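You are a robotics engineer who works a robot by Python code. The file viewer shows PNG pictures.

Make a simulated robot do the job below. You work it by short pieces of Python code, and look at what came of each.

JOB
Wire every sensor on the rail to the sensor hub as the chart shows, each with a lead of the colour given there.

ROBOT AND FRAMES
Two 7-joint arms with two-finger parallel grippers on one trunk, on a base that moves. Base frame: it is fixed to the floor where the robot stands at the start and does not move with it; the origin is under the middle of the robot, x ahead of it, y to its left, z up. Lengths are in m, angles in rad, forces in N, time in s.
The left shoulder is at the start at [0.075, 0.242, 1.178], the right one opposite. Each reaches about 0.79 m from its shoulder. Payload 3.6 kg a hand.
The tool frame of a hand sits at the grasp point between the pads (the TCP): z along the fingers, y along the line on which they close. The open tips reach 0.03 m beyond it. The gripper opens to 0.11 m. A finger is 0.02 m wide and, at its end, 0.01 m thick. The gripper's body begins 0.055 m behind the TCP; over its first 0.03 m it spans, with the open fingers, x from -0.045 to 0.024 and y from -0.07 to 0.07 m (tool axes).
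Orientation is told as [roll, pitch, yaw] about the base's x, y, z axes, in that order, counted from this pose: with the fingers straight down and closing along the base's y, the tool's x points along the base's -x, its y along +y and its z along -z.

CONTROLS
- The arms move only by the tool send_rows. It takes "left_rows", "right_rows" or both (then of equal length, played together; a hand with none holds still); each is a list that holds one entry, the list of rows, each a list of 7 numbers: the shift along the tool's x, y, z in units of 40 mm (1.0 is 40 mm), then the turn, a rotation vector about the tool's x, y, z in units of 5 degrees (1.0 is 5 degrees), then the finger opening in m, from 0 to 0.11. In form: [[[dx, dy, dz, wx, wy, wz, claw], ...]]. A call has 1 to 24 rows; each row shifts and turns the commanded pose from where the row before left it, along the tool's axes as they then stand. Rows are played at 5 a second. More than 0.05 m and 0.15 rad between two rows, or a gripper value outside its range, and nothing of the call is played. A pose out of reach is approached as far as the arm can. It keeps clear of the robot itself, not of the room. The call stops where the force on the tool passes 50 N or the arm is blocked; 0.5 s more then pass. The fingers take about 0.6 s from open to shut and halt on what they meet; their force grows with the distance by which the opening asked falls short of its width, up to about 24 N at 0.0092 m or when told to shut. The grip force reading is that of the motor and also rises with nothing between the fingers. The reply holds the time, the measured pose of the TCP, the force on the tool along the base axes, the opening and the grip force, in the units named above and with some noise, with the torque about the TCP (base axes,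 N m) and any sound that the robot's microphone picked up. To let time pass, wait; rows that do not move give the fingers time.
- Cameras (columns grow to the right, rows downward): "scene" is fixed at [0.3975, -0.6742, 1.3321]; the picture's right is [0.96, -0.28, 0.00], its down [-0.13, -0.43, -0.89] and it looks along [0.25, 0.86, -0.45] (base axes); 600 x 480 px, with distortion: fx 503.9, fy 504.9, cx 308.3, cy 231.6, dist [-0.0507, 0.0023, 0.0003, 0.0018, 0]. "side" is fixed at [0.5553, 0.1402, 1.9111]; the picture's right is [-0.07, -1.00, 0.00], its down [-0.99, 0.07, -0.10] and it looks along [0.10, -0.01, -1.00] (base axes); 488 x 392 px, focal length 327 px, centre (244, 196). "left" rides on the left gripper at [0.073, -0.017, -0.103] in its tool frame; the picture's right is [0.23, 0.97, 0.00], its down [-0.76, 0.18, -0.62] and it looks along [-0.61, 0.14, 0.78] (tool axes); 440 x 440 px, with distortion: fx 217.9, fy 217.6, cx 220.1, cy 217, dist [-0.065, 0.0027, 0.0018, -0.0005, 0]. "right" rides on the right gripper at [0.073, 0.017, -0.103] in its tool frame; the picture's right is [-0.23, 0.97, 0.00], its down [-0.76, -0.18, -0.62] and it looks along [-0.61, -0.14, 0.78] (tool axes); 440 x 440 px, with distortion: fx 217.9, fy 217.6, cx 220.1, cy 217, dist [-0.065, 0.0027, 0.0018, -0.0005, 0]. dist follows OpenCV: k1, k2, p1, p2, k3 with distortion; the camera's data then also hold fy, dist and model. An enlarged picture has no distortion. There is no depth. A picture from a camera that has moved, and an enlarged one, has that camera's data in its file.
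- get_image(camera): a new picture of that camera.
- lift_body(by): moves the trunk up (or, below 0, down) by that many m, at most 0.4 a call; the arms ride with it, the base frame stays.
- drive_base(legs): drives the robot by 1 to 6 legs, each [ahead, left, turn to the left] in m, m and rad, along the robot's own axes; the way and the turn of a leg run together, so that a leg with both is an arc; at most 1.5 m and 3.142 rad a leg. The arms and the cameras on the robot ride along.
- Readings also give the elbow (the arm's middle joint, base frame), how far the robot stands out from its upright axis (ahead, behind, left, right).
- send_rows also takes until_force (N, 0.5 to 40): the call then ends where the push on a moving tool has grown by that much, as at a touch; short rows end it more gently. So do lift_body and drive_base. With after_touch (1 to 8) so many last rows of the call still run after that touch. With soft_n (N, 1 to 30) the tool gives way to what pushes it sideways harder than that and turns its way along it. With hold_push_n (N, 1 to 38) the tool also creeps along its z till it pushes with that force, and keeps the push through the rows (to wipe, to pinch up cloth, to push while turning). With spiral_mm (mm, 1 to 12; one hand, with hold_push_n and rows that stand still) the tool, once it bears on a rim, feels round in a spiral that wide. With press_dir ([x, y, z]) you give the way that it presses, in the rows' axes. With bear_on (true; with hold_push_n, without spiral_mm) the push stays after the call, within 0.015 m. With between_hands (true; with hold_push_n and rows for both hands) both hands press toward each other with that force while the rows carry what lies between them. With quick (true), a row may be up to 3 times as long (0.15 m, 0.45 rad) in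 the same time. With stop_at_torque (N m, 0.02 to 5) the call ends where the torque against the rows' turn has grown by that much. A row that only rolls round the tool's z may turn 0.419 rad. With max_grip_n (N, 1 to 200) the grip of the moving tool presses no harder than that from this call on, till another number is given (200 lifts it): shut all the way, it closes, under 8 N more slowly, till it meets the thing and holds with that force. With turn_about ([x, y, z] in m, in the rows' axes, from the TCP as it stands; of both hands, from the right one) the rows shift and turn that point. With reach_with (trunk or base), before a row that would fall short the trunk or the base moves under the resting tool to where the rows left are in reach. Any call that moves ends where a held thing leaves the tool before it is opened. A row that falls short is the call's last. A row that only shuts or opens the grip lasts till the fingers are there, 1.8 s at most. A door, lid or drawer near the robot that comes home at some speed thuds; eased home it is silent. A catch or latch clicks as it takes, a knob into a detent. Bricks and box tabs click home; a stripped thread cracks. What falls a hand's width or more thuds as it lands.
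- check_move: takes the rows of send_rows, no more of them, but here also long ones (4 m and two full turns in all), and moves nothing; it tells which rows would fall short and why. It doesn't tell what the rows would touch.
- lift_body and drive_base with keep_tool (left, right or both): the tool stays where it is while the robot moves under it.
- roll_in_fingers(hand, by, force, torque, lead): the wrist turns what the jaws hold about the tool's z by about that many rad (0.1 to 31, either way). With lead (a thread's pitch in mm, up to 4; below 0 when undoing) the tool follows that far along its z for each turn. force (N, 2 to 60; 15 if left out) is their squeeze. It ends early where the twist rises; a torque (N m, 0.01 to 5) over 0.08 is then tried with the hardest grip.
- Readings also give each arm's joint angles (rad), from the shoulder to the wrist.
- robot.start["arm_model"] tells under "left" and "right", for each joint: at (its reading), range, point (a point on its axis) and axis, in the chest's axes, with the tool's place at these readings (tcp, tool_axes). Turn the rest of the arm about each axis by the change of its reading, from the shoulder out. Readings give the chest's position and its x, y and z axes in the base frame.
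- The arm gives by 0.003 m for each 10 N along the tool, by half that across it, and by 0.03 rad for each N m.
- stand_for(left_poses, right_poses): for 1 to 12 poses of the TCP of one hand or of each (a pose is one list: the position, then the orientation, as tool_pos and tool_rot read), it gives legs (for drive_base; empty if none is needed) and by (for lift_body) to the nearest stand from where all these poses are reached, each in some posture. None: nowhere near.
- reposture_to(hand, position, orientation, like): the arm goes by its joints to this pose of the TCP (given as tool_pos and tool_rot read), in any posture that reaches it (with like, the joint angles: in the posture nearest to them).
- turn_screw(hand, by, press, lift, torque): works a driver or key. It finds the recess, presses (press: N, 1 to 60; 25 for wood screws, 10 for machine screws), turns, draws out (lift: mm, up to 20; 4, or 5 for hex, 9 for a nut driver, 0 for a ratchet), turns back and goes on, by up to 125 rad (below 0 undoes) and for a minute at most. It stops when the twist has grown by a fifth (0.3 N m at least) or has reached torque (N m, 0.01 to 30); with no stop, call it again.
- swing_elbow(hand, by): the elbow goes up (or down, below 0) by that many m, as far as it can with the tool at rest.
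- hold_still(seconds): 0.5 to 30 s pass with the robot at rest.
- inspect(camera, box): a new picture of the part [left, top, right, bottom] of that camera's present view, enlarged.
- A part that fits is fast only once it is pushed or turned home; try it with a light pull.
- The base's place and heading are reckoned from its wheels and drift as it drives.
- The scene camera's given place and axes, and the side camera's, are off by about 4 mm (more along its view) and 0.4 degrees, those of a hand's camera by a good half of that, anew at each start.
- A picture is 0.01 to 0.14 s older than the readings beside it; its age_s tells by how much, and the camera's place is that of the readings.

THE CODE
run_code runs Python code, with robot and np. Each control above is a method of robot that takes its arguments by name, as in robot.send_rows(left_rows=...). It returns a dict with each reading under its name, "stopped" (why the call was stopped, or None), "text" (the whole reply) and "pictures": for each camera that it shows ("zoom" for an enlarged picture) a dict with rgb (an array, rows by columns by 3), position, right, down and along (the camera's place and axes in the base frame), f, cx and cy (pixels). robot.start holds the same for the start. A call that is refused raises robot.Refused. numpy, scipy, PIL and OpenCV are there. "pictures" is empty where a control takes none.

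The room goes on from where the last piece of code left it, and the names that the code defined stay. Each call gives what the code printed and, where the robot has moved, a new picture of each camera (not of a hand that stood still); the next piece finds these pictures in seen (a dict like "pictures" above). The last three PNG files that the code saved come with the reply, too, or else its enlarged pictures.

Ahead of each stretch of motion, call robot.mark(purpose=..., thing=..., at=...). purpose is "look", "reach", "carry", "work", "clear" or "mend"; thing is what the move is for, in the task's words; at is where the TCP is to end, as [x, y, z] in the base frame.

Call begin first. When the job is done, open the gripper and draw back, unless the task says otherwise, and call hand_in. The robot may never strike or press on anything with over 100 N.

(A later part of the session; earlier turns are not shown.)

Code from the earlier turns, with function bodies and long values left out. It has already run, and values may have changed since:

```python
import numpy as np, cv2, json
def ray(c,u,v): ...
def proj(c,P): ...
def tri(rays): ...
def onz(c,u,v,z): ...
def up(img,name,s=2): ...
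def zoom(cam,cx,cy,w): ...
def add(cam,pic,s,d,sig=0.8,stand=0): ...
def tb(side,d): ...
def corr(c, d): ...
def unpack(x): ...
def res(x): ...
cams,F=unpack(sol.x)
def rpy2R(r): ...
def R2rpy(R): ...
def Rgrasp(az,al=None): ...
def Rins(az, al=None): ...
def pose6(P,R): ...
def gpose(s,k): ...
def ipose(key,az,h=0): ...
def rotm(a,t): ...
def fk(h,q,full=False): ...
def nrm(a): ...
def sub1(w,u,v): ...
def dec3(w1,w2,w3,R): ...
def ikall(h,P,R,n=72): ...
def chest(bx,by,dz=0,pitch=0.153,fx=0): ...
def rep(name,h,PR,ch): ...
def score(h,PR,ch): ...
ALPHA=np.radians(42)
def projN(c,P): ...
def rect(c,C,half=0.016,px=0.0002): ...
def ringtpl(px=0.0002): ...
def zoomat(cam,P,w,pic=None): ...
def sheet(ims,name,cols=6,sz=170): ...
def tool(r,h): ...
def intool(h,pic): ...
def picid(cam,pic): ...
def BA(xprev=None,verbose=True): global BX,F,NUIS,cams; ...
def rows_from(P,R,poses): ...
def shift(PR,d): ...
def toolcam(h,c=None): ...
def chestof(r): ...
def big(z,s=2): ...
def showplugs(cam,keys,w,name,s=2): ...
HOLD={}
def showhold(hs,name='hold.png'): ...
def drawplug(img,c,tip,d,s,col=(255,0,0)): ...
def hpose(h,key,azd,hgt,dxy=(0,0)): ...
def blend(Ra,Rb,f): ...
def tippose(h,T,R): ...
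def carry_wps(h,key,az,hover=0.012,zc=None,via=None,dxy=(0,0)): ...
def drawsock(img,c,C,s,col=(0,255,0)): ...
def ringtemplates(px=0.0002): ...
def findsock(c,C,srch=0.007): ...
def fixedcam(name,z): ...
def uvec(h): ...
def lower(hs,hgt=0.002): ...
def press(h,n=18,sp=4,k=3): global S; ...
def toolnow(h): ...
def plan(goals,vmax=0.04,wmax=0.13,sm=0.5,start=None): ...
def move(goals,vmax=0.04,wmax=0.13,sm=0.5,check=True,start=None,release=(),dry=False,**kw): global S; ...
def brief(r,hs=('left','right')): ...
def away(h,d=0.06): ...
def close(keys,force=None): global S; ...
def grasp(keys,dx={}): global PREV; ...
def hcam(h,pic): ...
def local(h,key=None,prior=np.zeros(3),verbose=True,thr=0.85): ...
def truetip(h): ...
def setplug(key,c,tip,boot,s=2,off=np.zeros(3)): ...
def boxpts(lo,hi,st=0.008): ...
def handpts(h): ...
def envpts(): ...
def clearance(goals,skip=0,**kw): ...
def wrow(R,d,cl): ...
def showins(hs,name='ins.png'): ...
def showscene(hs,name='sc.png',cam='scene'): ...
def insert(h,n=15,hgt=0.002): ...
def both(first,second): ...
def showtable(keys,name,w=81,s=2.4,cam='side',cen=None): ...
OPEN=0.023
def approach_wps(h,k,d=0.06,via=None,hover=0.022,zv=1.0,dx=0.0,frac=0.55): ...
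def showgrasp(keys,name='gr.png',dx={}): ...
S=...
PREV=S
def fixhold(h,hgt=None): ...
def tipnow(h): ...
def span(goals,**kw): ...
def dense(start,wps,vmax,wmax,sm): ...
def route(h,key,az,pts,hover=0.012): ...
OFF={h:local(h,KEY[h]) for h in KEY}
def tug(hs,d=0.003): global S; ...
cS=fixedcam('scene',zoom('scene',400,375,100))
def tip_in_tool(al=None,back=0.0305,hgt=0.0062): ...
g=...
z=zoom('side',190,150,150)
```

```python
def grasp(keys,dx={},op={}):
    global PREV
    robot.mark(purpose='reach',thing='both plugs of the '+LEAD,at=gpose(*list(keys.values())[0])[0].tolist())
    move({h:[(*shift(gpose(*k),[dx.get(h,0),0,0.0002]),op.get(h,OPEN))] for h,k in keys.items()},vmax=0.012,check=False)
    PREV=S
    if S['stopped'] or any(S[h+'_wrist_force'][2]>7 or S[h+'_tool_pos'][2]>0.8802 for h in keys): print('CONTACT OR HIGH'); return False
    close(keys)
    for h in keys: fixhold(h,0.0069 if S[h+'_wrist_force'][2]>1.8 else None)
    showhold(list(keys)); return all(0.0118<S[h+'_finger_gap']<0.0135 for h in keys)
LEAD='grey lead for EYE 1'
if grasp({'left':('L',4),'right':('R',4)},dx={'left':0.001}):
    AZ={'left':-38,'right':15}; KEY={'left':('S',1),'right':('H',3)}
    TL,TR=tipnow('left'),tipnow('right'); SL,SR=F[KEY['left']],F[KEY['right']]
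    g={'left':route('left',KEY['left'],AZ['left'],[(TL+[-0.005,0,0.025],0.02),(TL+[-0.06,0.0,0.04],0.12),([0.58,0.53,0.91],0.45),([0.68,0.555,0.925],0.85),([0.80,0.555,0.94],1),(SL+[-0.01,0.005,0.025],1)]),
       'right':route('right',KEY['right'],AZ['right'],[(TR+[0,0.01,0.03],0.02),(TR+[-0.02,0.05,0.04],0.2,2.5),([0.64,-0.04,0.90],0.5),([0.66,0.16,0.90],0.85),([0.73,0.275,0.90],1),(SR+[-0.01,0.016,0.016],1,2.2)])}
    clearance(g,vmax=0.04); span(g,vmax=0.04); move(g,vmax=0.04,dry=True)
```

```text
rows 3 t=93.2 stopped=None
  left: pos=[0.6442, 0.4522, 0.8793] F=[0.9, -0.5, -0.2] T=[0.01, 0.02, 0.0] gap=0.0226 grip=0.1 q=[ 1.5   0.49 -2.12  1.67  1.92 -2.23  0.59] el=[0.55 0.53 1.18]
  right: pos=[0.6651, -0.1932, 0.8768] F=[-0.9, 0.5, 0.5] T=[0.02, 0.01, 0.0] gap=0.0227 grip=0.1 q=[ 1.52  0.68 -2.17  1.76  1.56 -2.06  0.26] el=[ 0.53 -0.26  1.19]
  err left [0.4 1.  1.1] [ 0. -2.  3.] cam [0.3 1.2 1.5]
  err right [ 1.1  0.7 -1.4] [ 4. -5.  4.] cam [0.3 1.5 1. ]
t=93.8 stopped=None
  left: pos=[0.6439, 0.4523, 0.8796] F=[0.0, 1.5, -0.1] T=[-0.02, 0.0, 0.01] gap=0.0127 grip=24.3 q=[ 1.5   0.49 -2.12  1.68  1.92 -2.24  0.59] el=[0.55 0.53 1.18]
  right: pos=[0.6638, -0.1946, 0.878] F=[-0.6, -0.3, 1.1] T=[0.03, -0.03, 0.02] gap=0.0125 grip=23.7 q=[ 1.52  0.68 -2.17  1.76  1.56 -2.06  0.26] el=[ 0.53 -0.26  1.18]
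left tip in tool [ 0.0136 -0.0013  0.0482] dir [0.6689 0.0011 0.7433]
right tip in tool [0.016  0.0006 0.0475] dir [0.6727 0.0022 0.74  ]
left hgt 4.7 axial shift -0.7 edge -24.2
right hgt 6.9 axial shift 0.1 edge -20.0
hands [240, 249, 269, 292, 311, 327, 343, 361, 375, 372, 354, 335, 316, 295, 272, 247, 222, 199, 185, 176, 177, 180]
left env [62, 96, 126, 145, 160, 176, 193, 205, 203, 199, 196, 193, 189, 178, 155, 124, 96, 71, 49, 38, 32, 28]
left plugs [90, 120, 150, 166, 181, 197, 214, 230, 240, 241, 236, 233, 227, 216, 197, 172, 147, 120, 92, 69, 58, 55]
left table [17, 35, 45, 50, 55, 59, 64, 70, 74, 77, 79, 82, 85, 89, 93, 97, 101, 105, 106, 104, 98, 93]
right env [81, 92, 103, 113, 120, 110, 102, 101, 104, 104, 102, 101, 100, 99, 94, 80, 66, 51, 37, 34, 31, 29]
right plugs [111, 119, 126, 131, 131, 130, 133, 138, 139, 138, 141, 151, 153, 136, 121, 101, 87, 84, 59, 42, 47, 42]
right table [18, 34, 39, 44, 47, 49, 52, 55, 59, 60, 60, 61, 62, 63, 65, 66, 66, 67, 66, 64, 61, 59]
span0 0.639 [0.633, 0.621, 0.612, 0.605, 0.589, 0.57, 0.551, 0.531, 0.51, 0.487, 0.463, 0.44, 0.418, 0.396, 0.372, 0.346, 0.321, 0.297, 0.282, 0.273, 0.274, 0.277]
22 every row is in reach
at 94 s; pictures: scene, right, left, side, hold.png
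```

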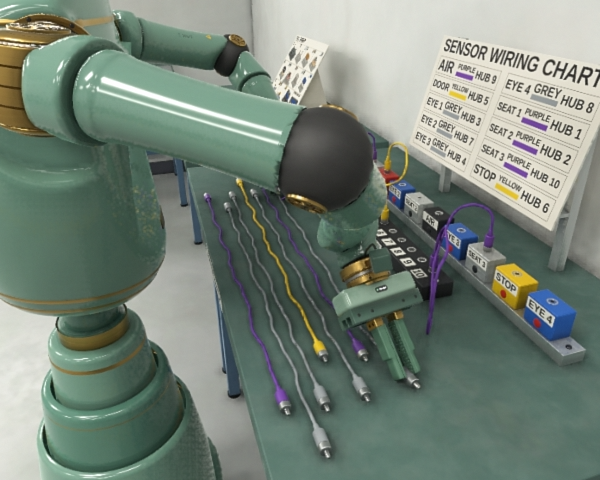

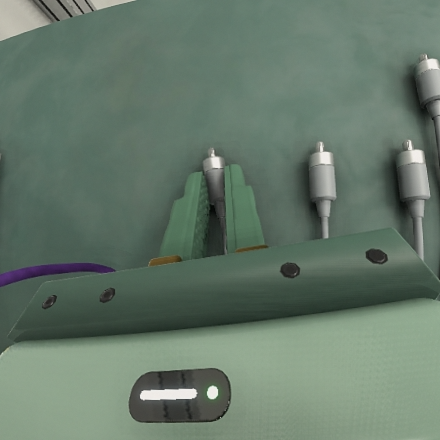

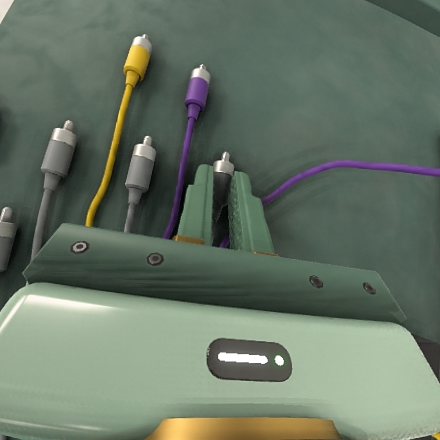

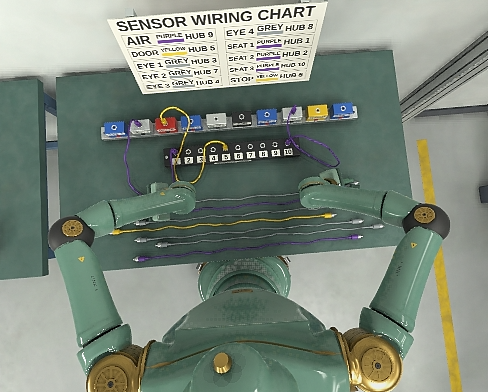

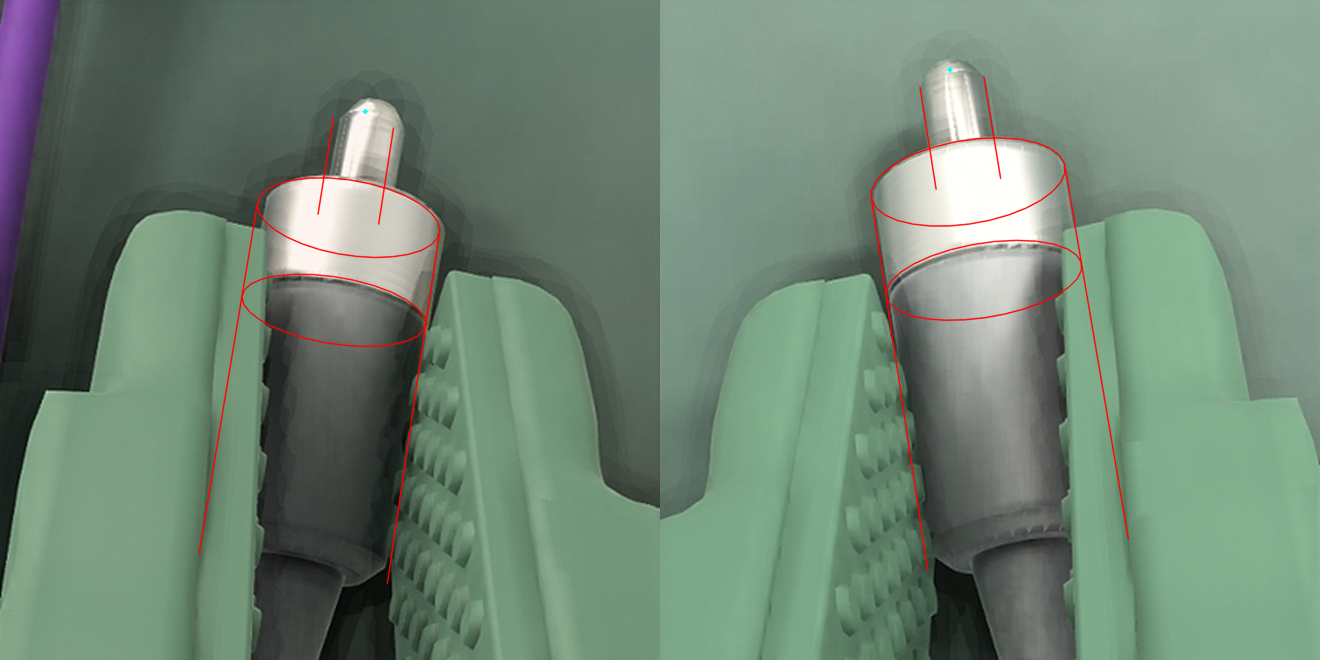

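```python
HOLD['left'][0][1]=0.0005
def carry(g,vmax=0.04,cen=(190,165),**kw):
    global OFF
    robot.mark(purpose='carry',thing=LEAD+' to its sockets',at=list(g.values())[-1][-1][0].tolist())
    move(g,vmax=vmax,**kw)
    OFF={h:local(h,KEY[h]) for h in KEY}
    showins(list(KEY)); showscene(list(KEY))
    z=zoom('side',*cen,190); up(z['rgb'],'sd.png',2)
carry(g,0.04,(165,165))
```

```text
rows 22 t=98.6 stopped=None
  left: pos=[0.8718, 0.541, 0.9708] F=[0.3, 0.2, 0.7] T=[0.04, -0.01, -0.01] gap=0.0126 grip=24.7 q=[ 1.42  0.89 -1.57  1.01  2.29 -0.85 -0.6 ] el=[0.49 0.63 1.18]
  right: pos=[0.7887, 0.2591, 0.9371] F=[-0.4, 0.2, -0.6] T=[-0.01, 0.0, 0.01] gap=0.0125 grip=24.2 q=[ 1.38 -0.04 -1.72  1.26  0.96 -1.29  1.71] el=[ 0.57 -0.04  1.15]
  err left [-0.3  0.1 -1.2] [-1.  0.  4.] cam [ 0.6 -0.7 -0.6]
  err right [ 1.8 -1.4 -0.8] [-2.  4.  3.] cam [-0.2 -0.   0.3]
left [(('S', 1), 0.94)] 
   off [-0.3  0.1 -0.6  0.   0.  -0. ] +- [0.8 0.5 0.5] res 0.0 true tip-socket [-0.1  0.4 10.3]
right [(('H', 2), 0.94), (('H', 3), 0.97), (('H', 4), 0.97), (('H', 6), 0.97), (('S', 6), 0.88)] 
   off [-0.7  1.  -0.5 -0.3  0.6 -0.5] +- [0.2 0.1 0.1] res 0.3 true tip-socket [ 0.5 -0.3 10.9]
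at 99 s; pictures: scene, right, left, side, ins.png, sc.png, sd.png
```

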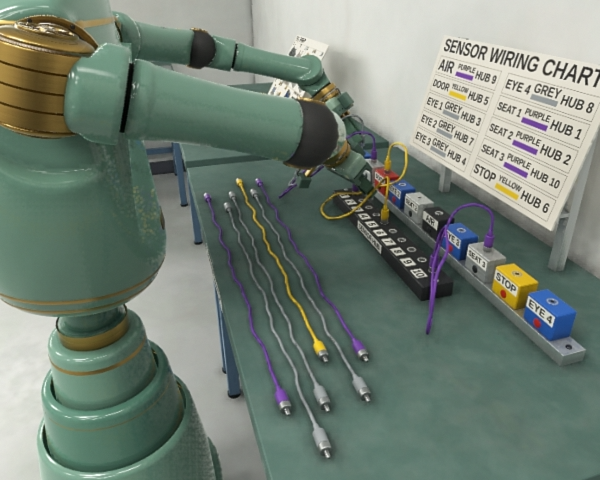

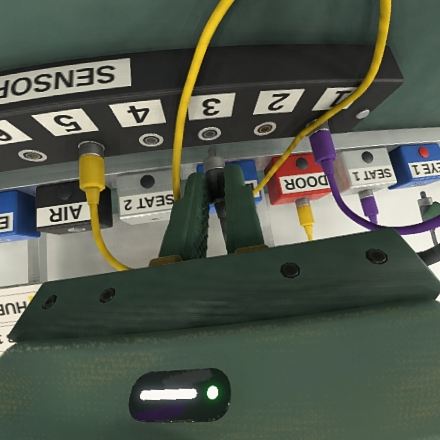

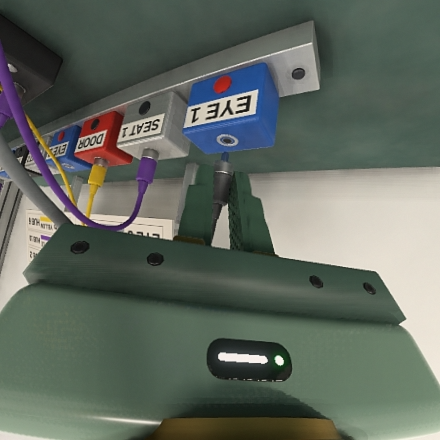

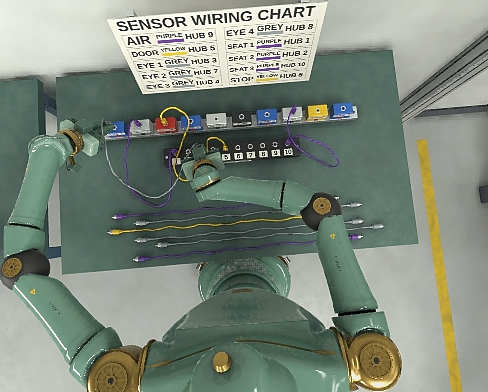

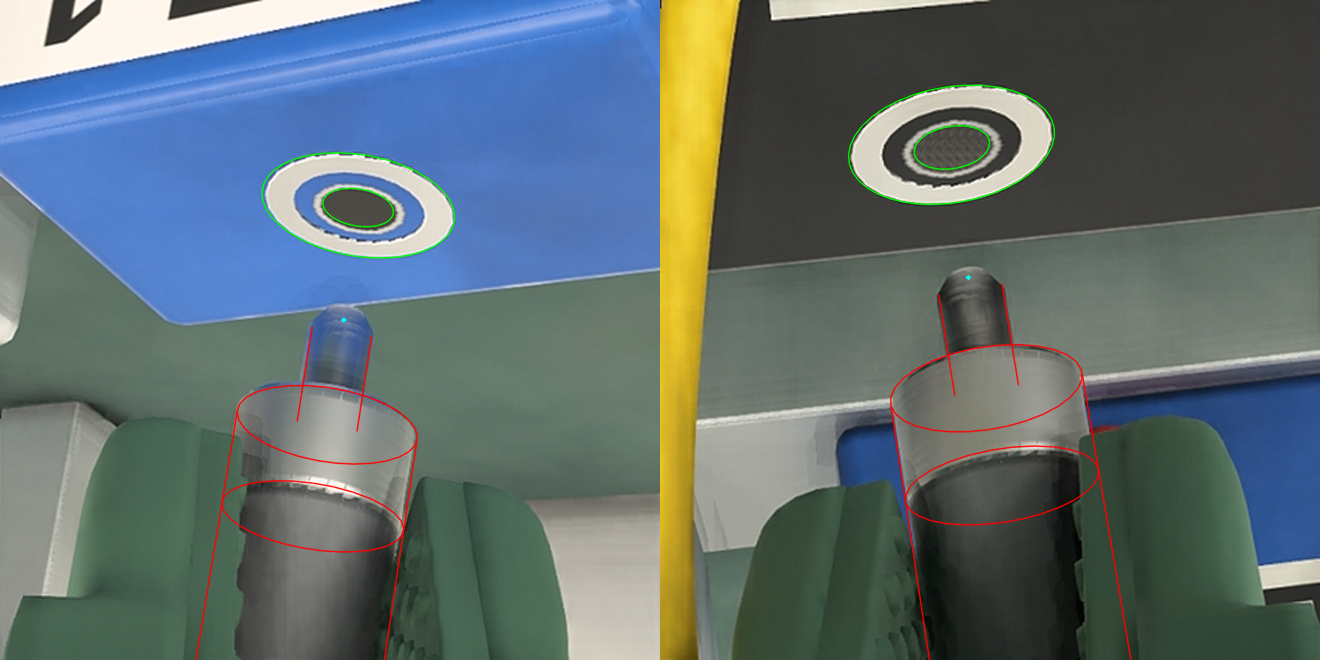

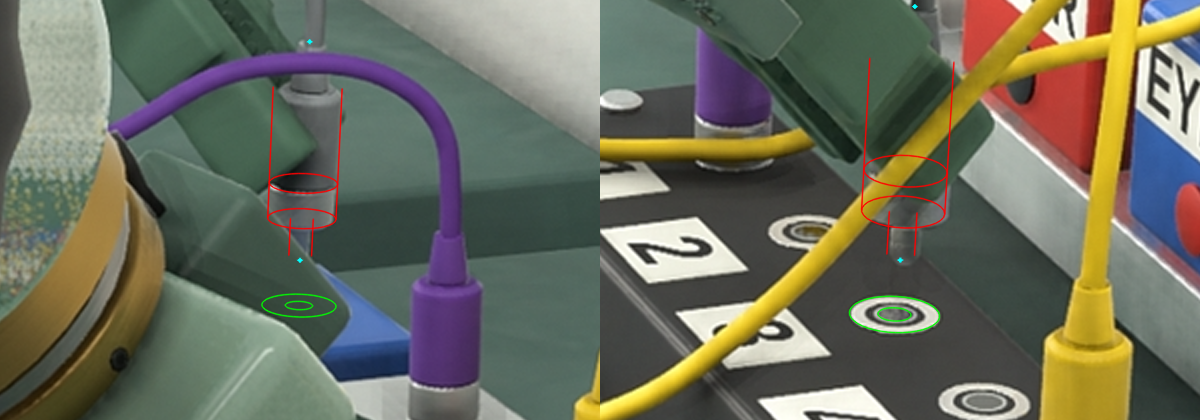

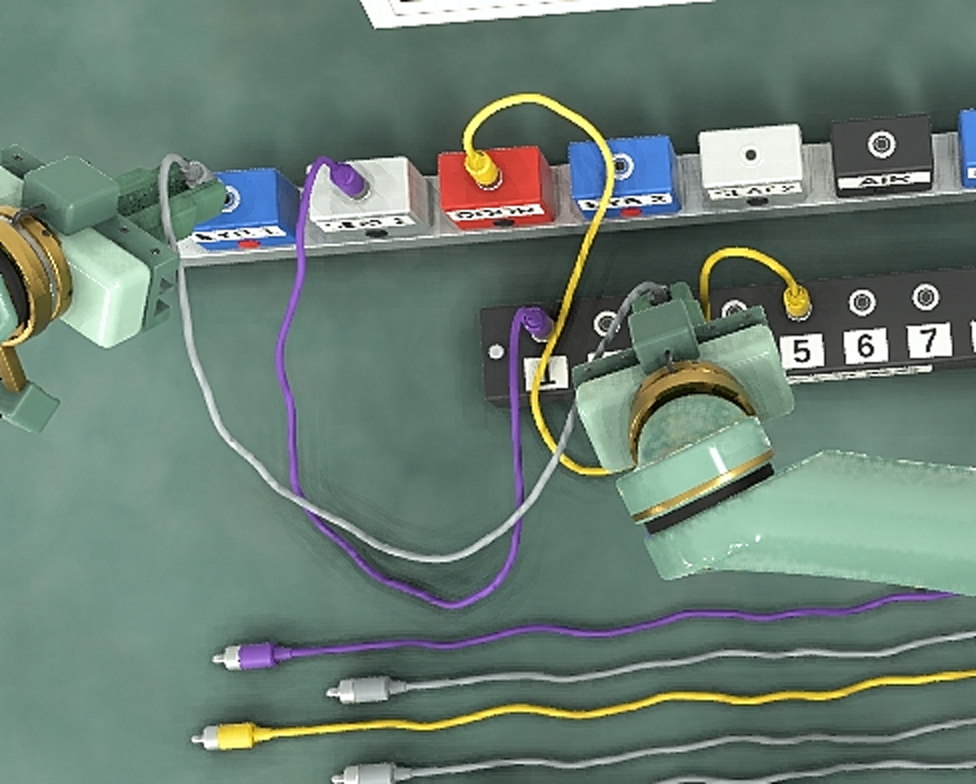

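```python
HOLD['left'][0]=HOLD['left'][0]+0.0006*uvec('left')
print(both('right','left'))
showins(['left','right'])
cR=showtable([('R',k) for k in range(5,11)],'R.png')
cL=showtable([('L',k) for k in range(5,11)],'L.png')
```

```text
rows 2 t=99.5 stopped=None
  right: pos=[0.7875, 0.2624, 0.9276] F=[0.3, 1.1, 0.3] T=[0.0, 0.01, -0.01] gap=0.0125 grip=24.2 q=[ 1.37 -0.05 -1.73  1.24  0.94 -1.27  1.7 ] el=[ 0.57 -0.04  1.14]
  err right [-0.1  2.8 -0.8] [-3.  4.  3.] cam [0.  2.6 0.4]
  before press [-0.3  2.7  1.4]
t=102.9 stopped=stopped in row 3 (right hand): it sank and bears again, or is held from two sides; the commanded pose is now the measured one
  right: pos=[0.7847, 0.2608, 0.9171] F=[-0.4, 0.4, 0.6] T=[0.02, 0.02, 0.0] gap=0.0125 grip=24.1 q=[ 1.33 -0.06 -1.74  1.23  0.85 -1.27  1.76] el=[ 0.57 -0.04  1.13]
  the right tool went since the first touch: [-0.0015, -0.0001, -0.0075]
  heard: snap
   right tip-socket [-1.1  1.  -8.4]
left [(('S', 1), 0.94)] 
   off [-0.   0.5 -0.5  0.  -0.   0. ] +- [0.8 0.5 0.5] res 0.0 true tip-socket [-1.4  0.6 11.1]
rows 2 t=103.8 stopped=None
  left: pos=[0.8727, 0.5393, 0.9613] F=[-0.4, 0.0, -0.3] T=[0.03, -0.01, 0.02] gap=0.0126 grip=23.5 q=[ 1.4   0.87 -1.56  0.99  2.3  -0.85 -0.62] el=[0.49 0.62 1.18]
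  err left [ 0.5 -0.4 -1.2] [-3. -0.  1.] cam [0.6 0.5 0.3]
  before press [ 0.6 -0.3  1.1]
t=107.3 stopped=stopped in row 3 (left hand): it sank and bears again, or is held from two sides; the commanded pose is now the measured one
  left: pos=[0.8727, 0.5418, 0.95] F=[0.4, 0.5, 1.1] T=[-0.01, 0.06, -0.04] gap=0.0126 grip=23.8 q=[ 1.33  0.87 -1.49  0.96  2.34 -0.83 -0.71] el=[0.49 0.62 1.16]
  the left tool went since the first touch: [-0.0008, 0.0012, -0.0074]
  heard: snap
   left tip-socket [ 1.5  0.6 -9.6]
t=108.0 stopped=None
  right: pos=[0.7851, 0.2609, 0.9173] F=[-1.7, -0.9, -5.8] T=[-0.09, 0.23, -0.03] gap=0.0125 grip=23.9 q=[ 1.33 -0.05 -1.74  1.23  0.86 -1.28  1.75] el=[ 0.57 -0.04  1.13]
  left: pos=[0.8729, 0.5417, 0.9502] F=[-1.2, -1.1, -6.1] T=[0.09, 0.16, -0.07] gap=0.0126 grip=24.0 q=[ 1.34  0.87 -1.5   0.96  2.34 -0.84 -0.7 ] el=[0.49 0.62 1.17]
  rose right [0.4 0.1 0.3]
  rose left [ 0.2 -0.1  0.2]
True
at 108 s; pictures: scene, right, left, side, ins.png, R.png, L.png
```

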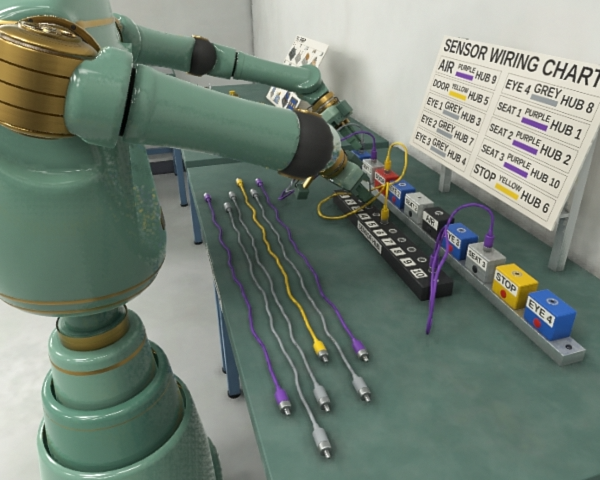

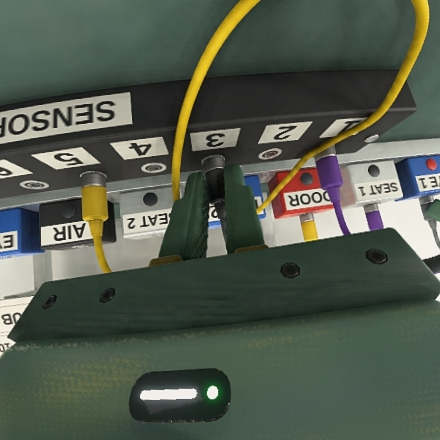

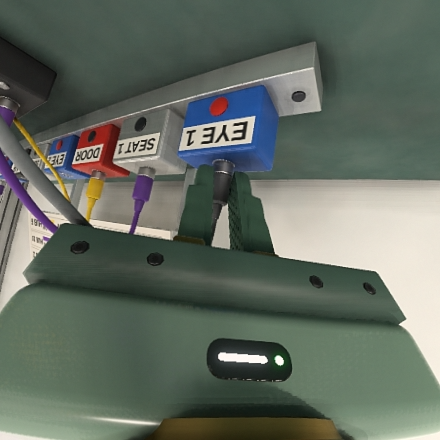

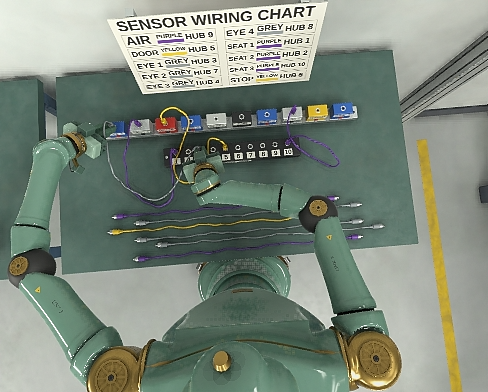

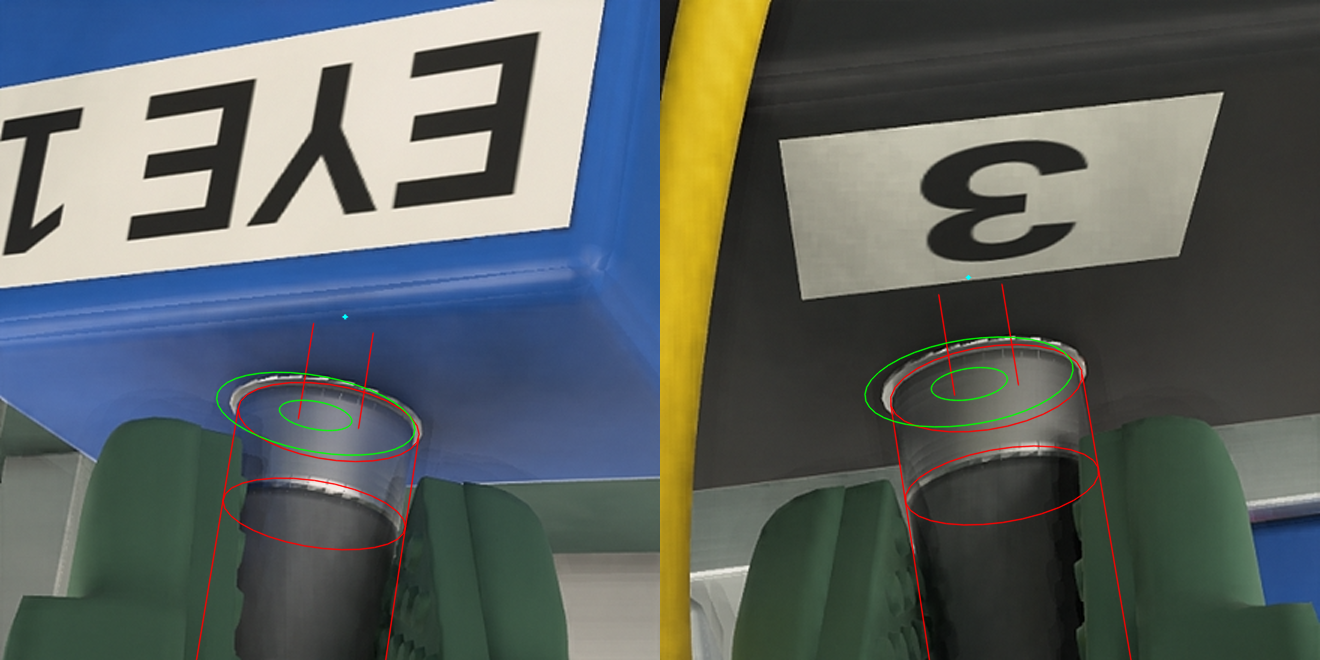

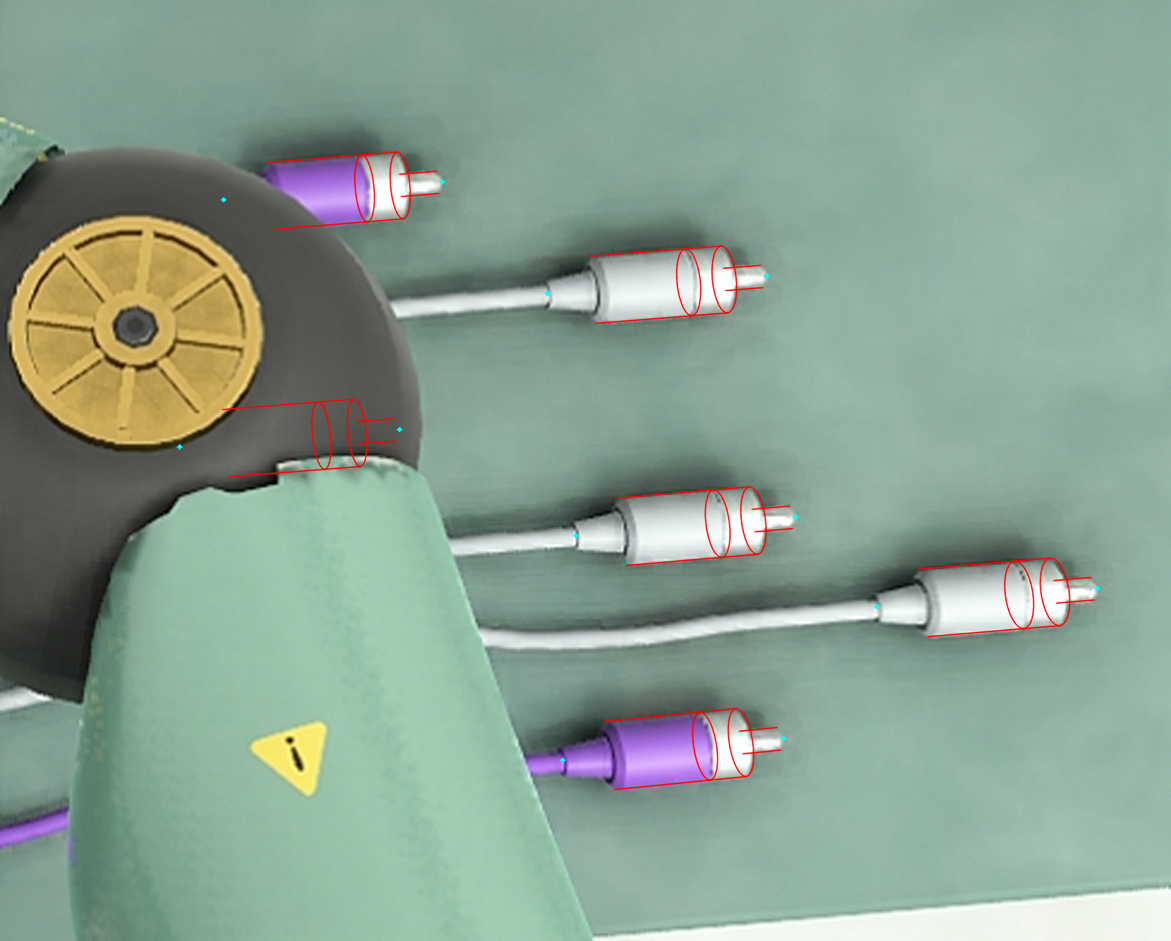

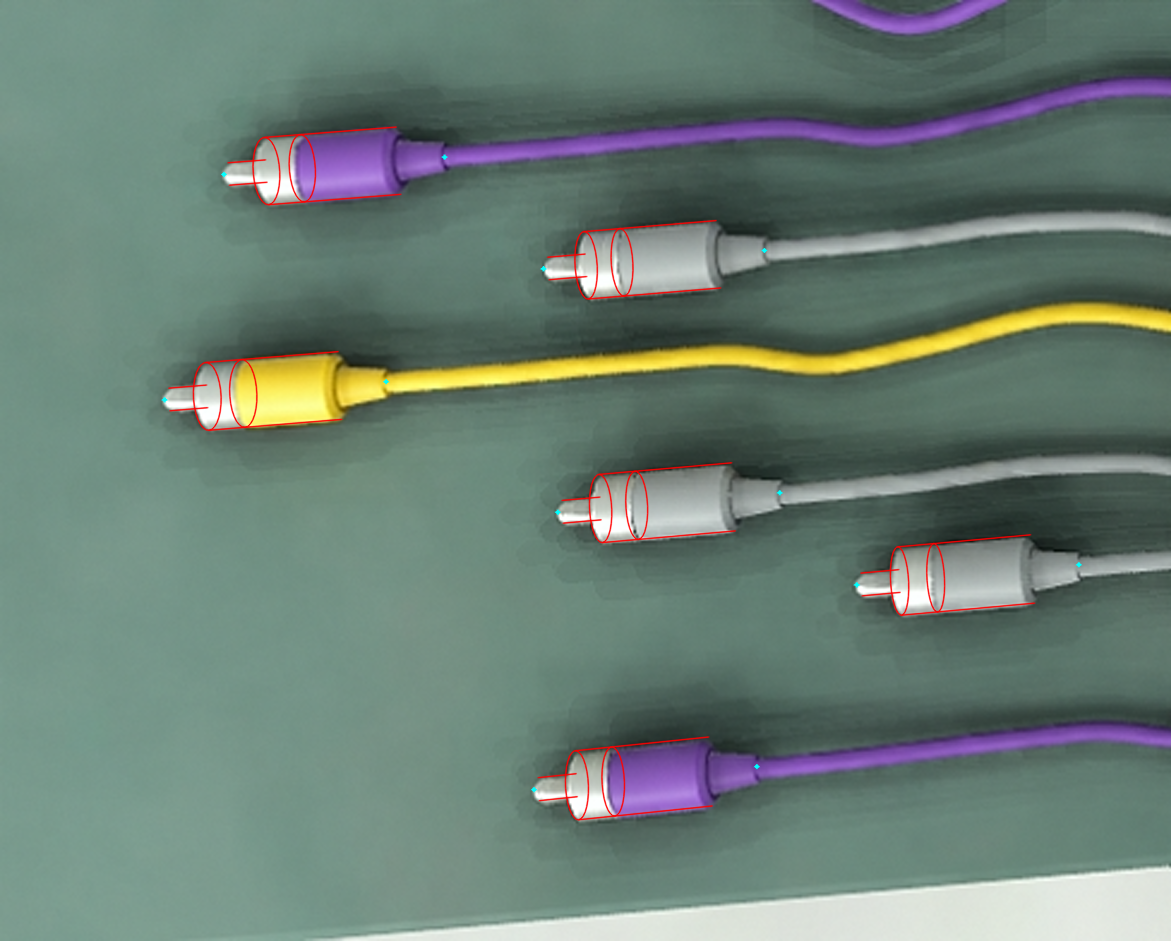

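```python
LEAD='purple lead for SEAT 2'
g={'left':approach_wps('left',('L',5),0.07,via=(0.70,0.56),zv=1.0,frac=0.5),'right':approach_wps('right',('R',5),0.07,via=(0.65,0.06),zv=0.99,frac=0.5,dx=0.0015)}
clearance(g)
robot.mark(purpose='clear',thing='grey lead in EYE 1 and hub 3; on to the '+LEAD,at=g['left'][-1][0].tolist())
move(g,release=('left','right'))
cs=showgrasp({'left':('L',5),'right':('R',5)},dx={'right':0.0015})
z=zoom('side',190,150,150); up(z['rgb'],'sd.png',2)
```

```text
hands [193, 215, 235, 252, 269, 286, 305, 323, 336, 347, 330, 308, 287, 267, 248, 232, 220, 218, 227, 233]
left env [20, 45, 62, 72, 81, 92, 105, 119, 135, 150, 160, 170, 171, 170, 164, 152, 137, 124, 113, 108]
left plugs [4, 30, 51, 62, 75, 90, 106, 123, 140, 157, 159, 158, 159, 163, 170, 166, 154, 143, 135, 132]
left table [86, 110, 120, 119, 118, 117, 116, 116, 117, 116, 110, 102, 95, 88, 82, 76, 70, 56, 34, 23]
right env [24, 50, 64, 71, 79, 88, 95, 102, 111, 119, 119, 118, 117, 116, 116, 120, 111, 96, 79, 72]
right plugs [2, 36, 59, 64, 75, 91, 111, 133, 150, 147, 142, 140, 141, 135, 126, 119, 115, 114, 110, 107]
right table [54, 80, 89, 91, 92, 94, 96, 99, 102, 104, 99, 93, 88, 82, 77, 73, 69, 58, 35, 23]
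rows 21 t=113.8 stopped=None
  left: pos=[0.6143, 0.5175, 0.9001] F=[-0.1, 0.0, -0.2] T=[-0.02, -0.02, 0.02] gap=0.0224 grip=0.0 q=[ 1.63  0.7  -2.25  1.9   1.83 -2.16  0.56] el=[0.53 0.58 1.21]
  right: pos=[0.6318, -0.1247, 0.898] F=[0.6, 0.5, 0.7] T=[-0.01, 0.01, 0.01] gap=0.0227 grip=0.2 q=[ 1.55  0.52 -2.13  1.8   1.98 -2.31  0.69] el=[ 0.56 -0.21  1.19]
  err left [-0.1 -1.2  0.1] [-1. -7.  3.] cam [ 0.1 -1.8  0.5]
  err right [ 3.8 -0.5 -2. ] [  6. -11.   1.] cam [2.9 0.5 0.1]
at 114 s; pictures: scene, right, left, side, gr.png, sd.png
```

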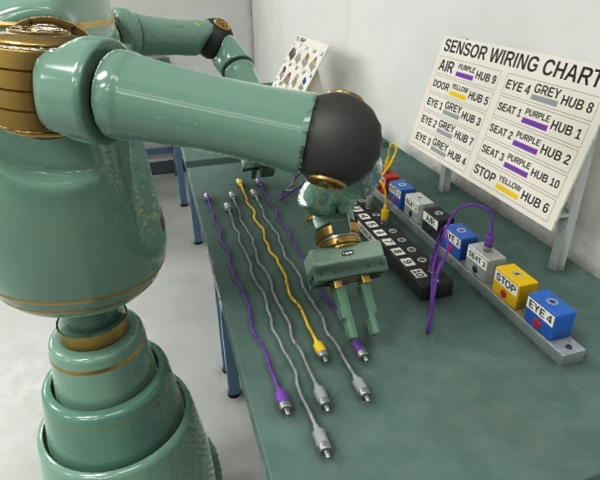

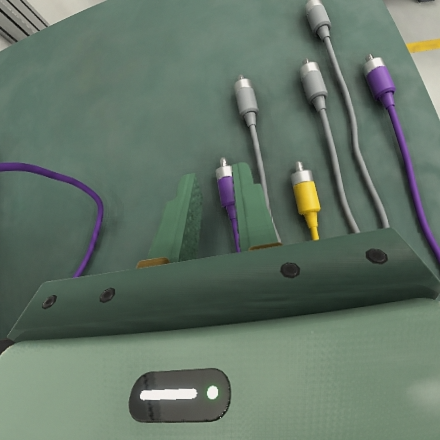

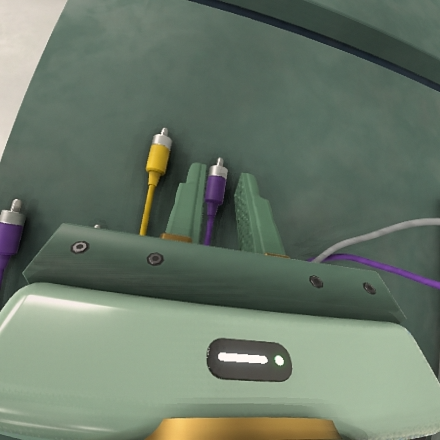

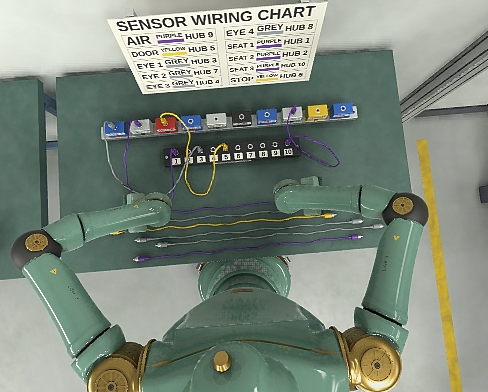

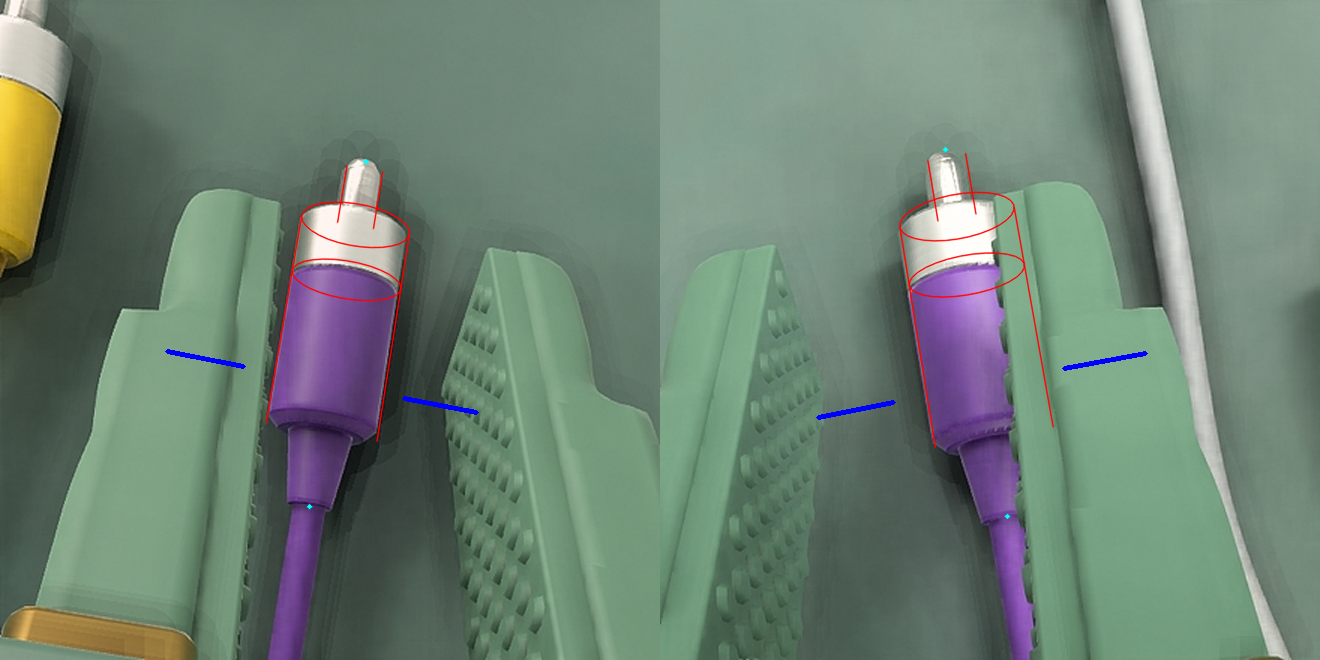

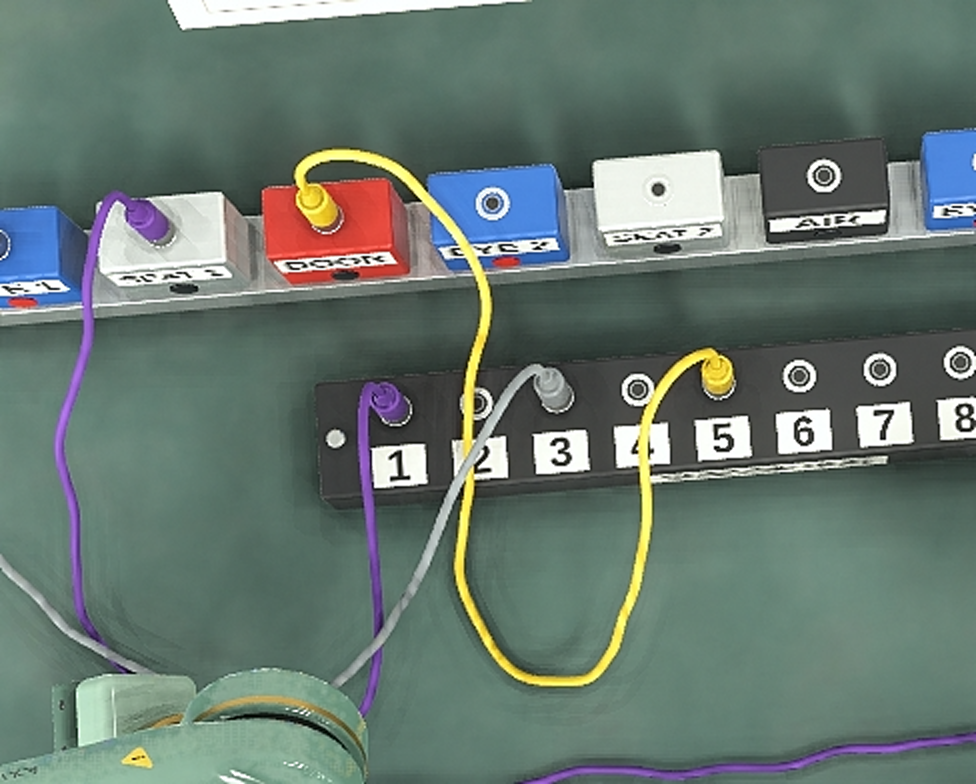

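```python
if grasp({'left':('L',5),'right':('R',5)},dx={'right':0.001}):
    AZ={'left':-3,'right':45}; KEY={'left':('H',2),'right':('S',5)}
    TL,TR=tipnow('left'),tipnow('right'); SL,SR=F[KEY['left']],F[KEY['right']]
    g={'left':route('left',KEY['left'],AZ['left'],[(TL+[0,-0.015,0.035],0.03),([0.625,0.47,0.91],0.35),([0.65,0.33,0.90],0.85),([0.715,0.278,0.893],1)])[:-1],
       'right':route('right',KEY['right'],AZ['right'],[(TR+[0,0.015,0.035],0.03),([0.655,-0.08,0.905],0.4),([0.70,0.04,0.91],0.8),([0.76,0.11,0.915],1)])[:-1]}
    clearance(g,vmax=0.035); span(g,vmax=0.035); move(g,vmax=0.035,dry=True)
```

```text
rows 3 t=114.8 stopped=None
  left: pos=[0.6139, 0.5218, 0.8799] F=[0.3, 0.0, -0.5] T=[0.0, -0.02, -0.02] gap=0.0224 grip=0.1 q=[ 1.52  0.72 -2.18  1.84  1.77 -2.18  0.53] el=[0.52 0.59 1.18]
  right: pos=[0.6244, -0.1266, 0.8771] F=[-0.4, 0.7, -0.1] T=[0.02, 0.0, 0.02] gap=0.0227 grip=0.2 q=[ 1.49  0.51 -2.13  1.77  1.93 -2.28  0.68] el=[ 0.55 -0.21  1.17]
  err left [-0.5  1.1  1.7] [0. 1. 4.] cam [0.7 1.  1.9]
  err right [-3.1 -0.4 -1.1] [-0. -0.  1.] cam [-2.4  1.4 -0.4]
t=115.5 stopped=None
  left: pos=[0.6136, 0.5219, 0.8796] F=[0.5, -0.9, 1.1] T=[-0.05, -0.02, 0.02] gap=0.0128 grip=24.5 q=[ 1.52  0.72 -2.18  1.84  1.77 -2.18  0.53] el=[0.52 0.59 1.18]
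  right: pos=[0.6243, -0.1265, 0.8773] F=[0.3, 0.2, 0.2] T=[-0.01, -0.03, 0.01] gap=0.0125 grip=23.7 q=[ 1.5   0.51 -2.13  1.77  1.93 -2.28  0.68] el=[ 0.56 -0.21  1.17]
left tip in tool [0.0133 0.0008 0.0483] dir [0.6689 0.0044 0.7433]
right tip in tool [ 0.0158 -0.0021  0.0472] dir [0.6697 0.003  0.7426]
left hgt 4.4 axial shift 0.0 edge -24.5
right hgt 6.9 axial shift -1.0 edge -25.3
hands [231, 222, 223, 229, 237, 247, 257, 265, 272, 262, 242, 219, 195, 170, 141, 109, 84, 73]
left env [106, 116, 122, 130, 139, 142, 134, 127, 121, 116, 113, 112, 112, 110, 102, 82, 66, 59]
left plugs [131, 138, 143, 147, 150, 155, 160, 164, 158, 151, 145, 141, 137, 135, 126, 106, 90, 81]
left table [19, 38, 44, 49, 54, 60, 64, 64, 64, 64, 64, 63, 63, 64, 63, 61, 60, 59]
right env [71, 83, 91, 99, 104, 98, 93, 88, 84, 80, 76, 73, 71, 67, 58, 52, 51, 51]
right plugs [109, 110, 108, 106, 107, 110, 114, 116, 116, 109, 102, 98, 96, 96, 93, 91, 83, 76]
right table [14, 33, 40, 45, 49, 54, 59, 63, 66, 68, 70, 71, 73, 75, 77, 79, 80, 81]
span0 0.64 [0.626, 0.601, 0.575, 0.549, 0.523, 0.498, 0.473, 0.446, 0.416, 0.388, 0.359, 0.332, 0.305, 0.278, 0.248, 0.213, 0.187, 0.175]
18 every row is in reach
at 115 s; pictures: scene, right, left, side, hold.png
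```

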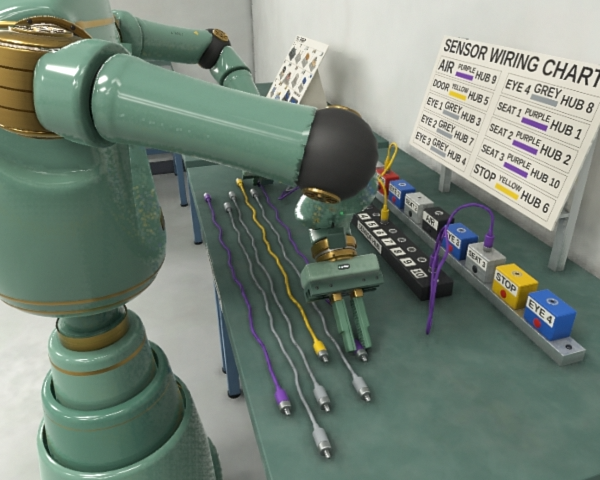

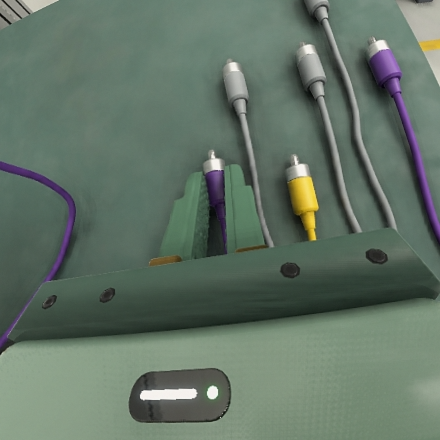

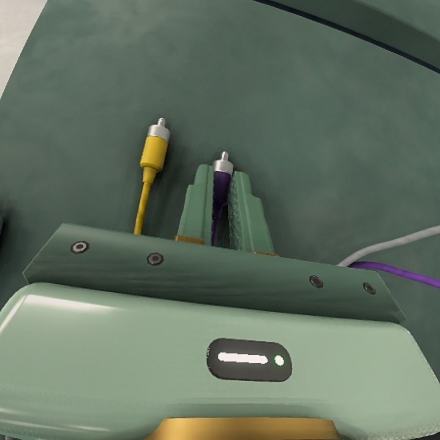

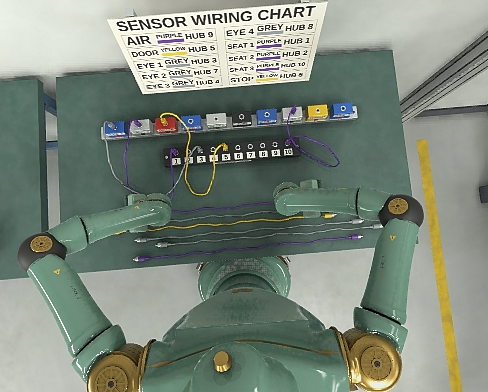

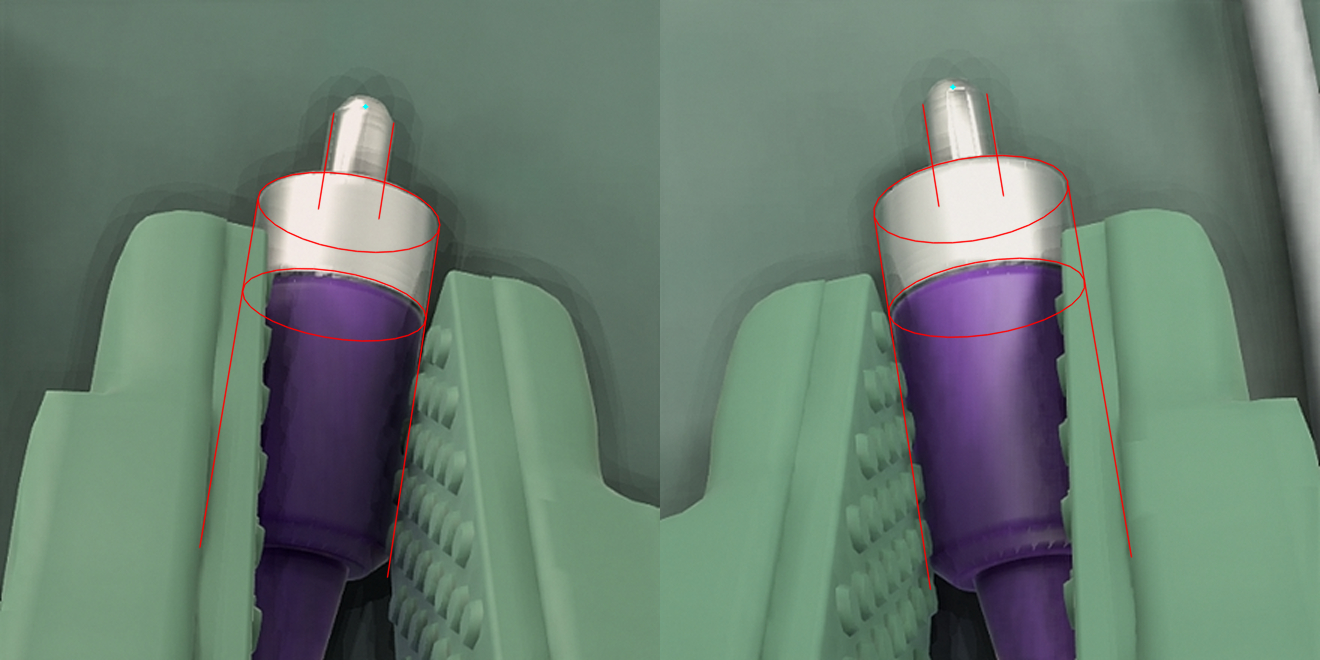

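```python
CMD={}
_move0=move
def move(goals,vmax=0.04,wmax=0.13,sm=0.5,release=(),dry=False,**kw):
    # start from the commanded pose, with half of the measured lag, so that friction errors are not doubled
    start={}; lag={}
    for h in goals:
        P,R=toolnow(h)
        if h in CMD and h not in release and np.linalg.norm(P-CMD[h])<0.006:
            lag[h]=0.5*(P-CMD[h]); start[h]=(CMD[h]+lag[h],R)
        else: lag[h]=np.zeros(3); start[h]=(P,R)
    r=_move0(goals,vmax,wmax,sm,start=start,release=release,dry=dry,**kw)
    if not dry:
        for h,w in goals.items():
            if r['stopped']: CMD.pop(h,None)
            else: CMD[h]=w[-1][0]-lag[h]
    return r
HOLD['left'][0]=HOLD['left'][0]+0.0006*uvec('left'); HOLD['right'][0]=HOLD['right'][0]-0.0003*uvec('right')
robot.mark(purpose='carry',thing=LEAD+' to its sockets',at=hpose('left',KEY['left'],AZ['left'],0.012)[0].tolist())
move(g,vmax=0.035)
zs=zoom('side',200,160,130); up(zs['rgb'],'sd.png',2); zs=fixedcam('side',zs)
zl=zoom('left',240,160,240); up(zl['rgb'],'l.png',2.2); zl=hcam('left',zl)
zr=zoom('right',300,160,240); up(zr['rgb'],'r.png',2); zr=hcam('right',zr)
```

```text
rows 18 t=119.4 stopped=None
  left: pos=[0.6934, 0.2797, 0.9372] F=[0.4, -0.6, -1.3] T=[0.05, 0.02, 0.02] gap=0.0127 grip=24.0 q=[ 1.34  0.64 -1.76  2.1   0.88 -1.64  2.12] el=[0.53 0.56 1.14]
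  right: pos=[0.7477, 0.0951, 0.9602] F=[0.1, -0.4, -1.0] T=[-0.04, 0.0, 0.02] gap=0.0125 grip=24.5 q=[ 1.18  0.64 -1.38  1.84  1.12 -1.05  0.76] el=[ 0.52 -0.24  1.12]
  err left [ 0.8  0.5 -0.6] [-1.  2. -6.] cam [ 0.3  0.4 -0.6]
  err right [ 1.8 -0.8  0.5] [-6. -2. -1.] cam [0.2 0.6 2. ]
at 120 s; pictures: scene, right, left, side, sd.png, l.png, r.png
```

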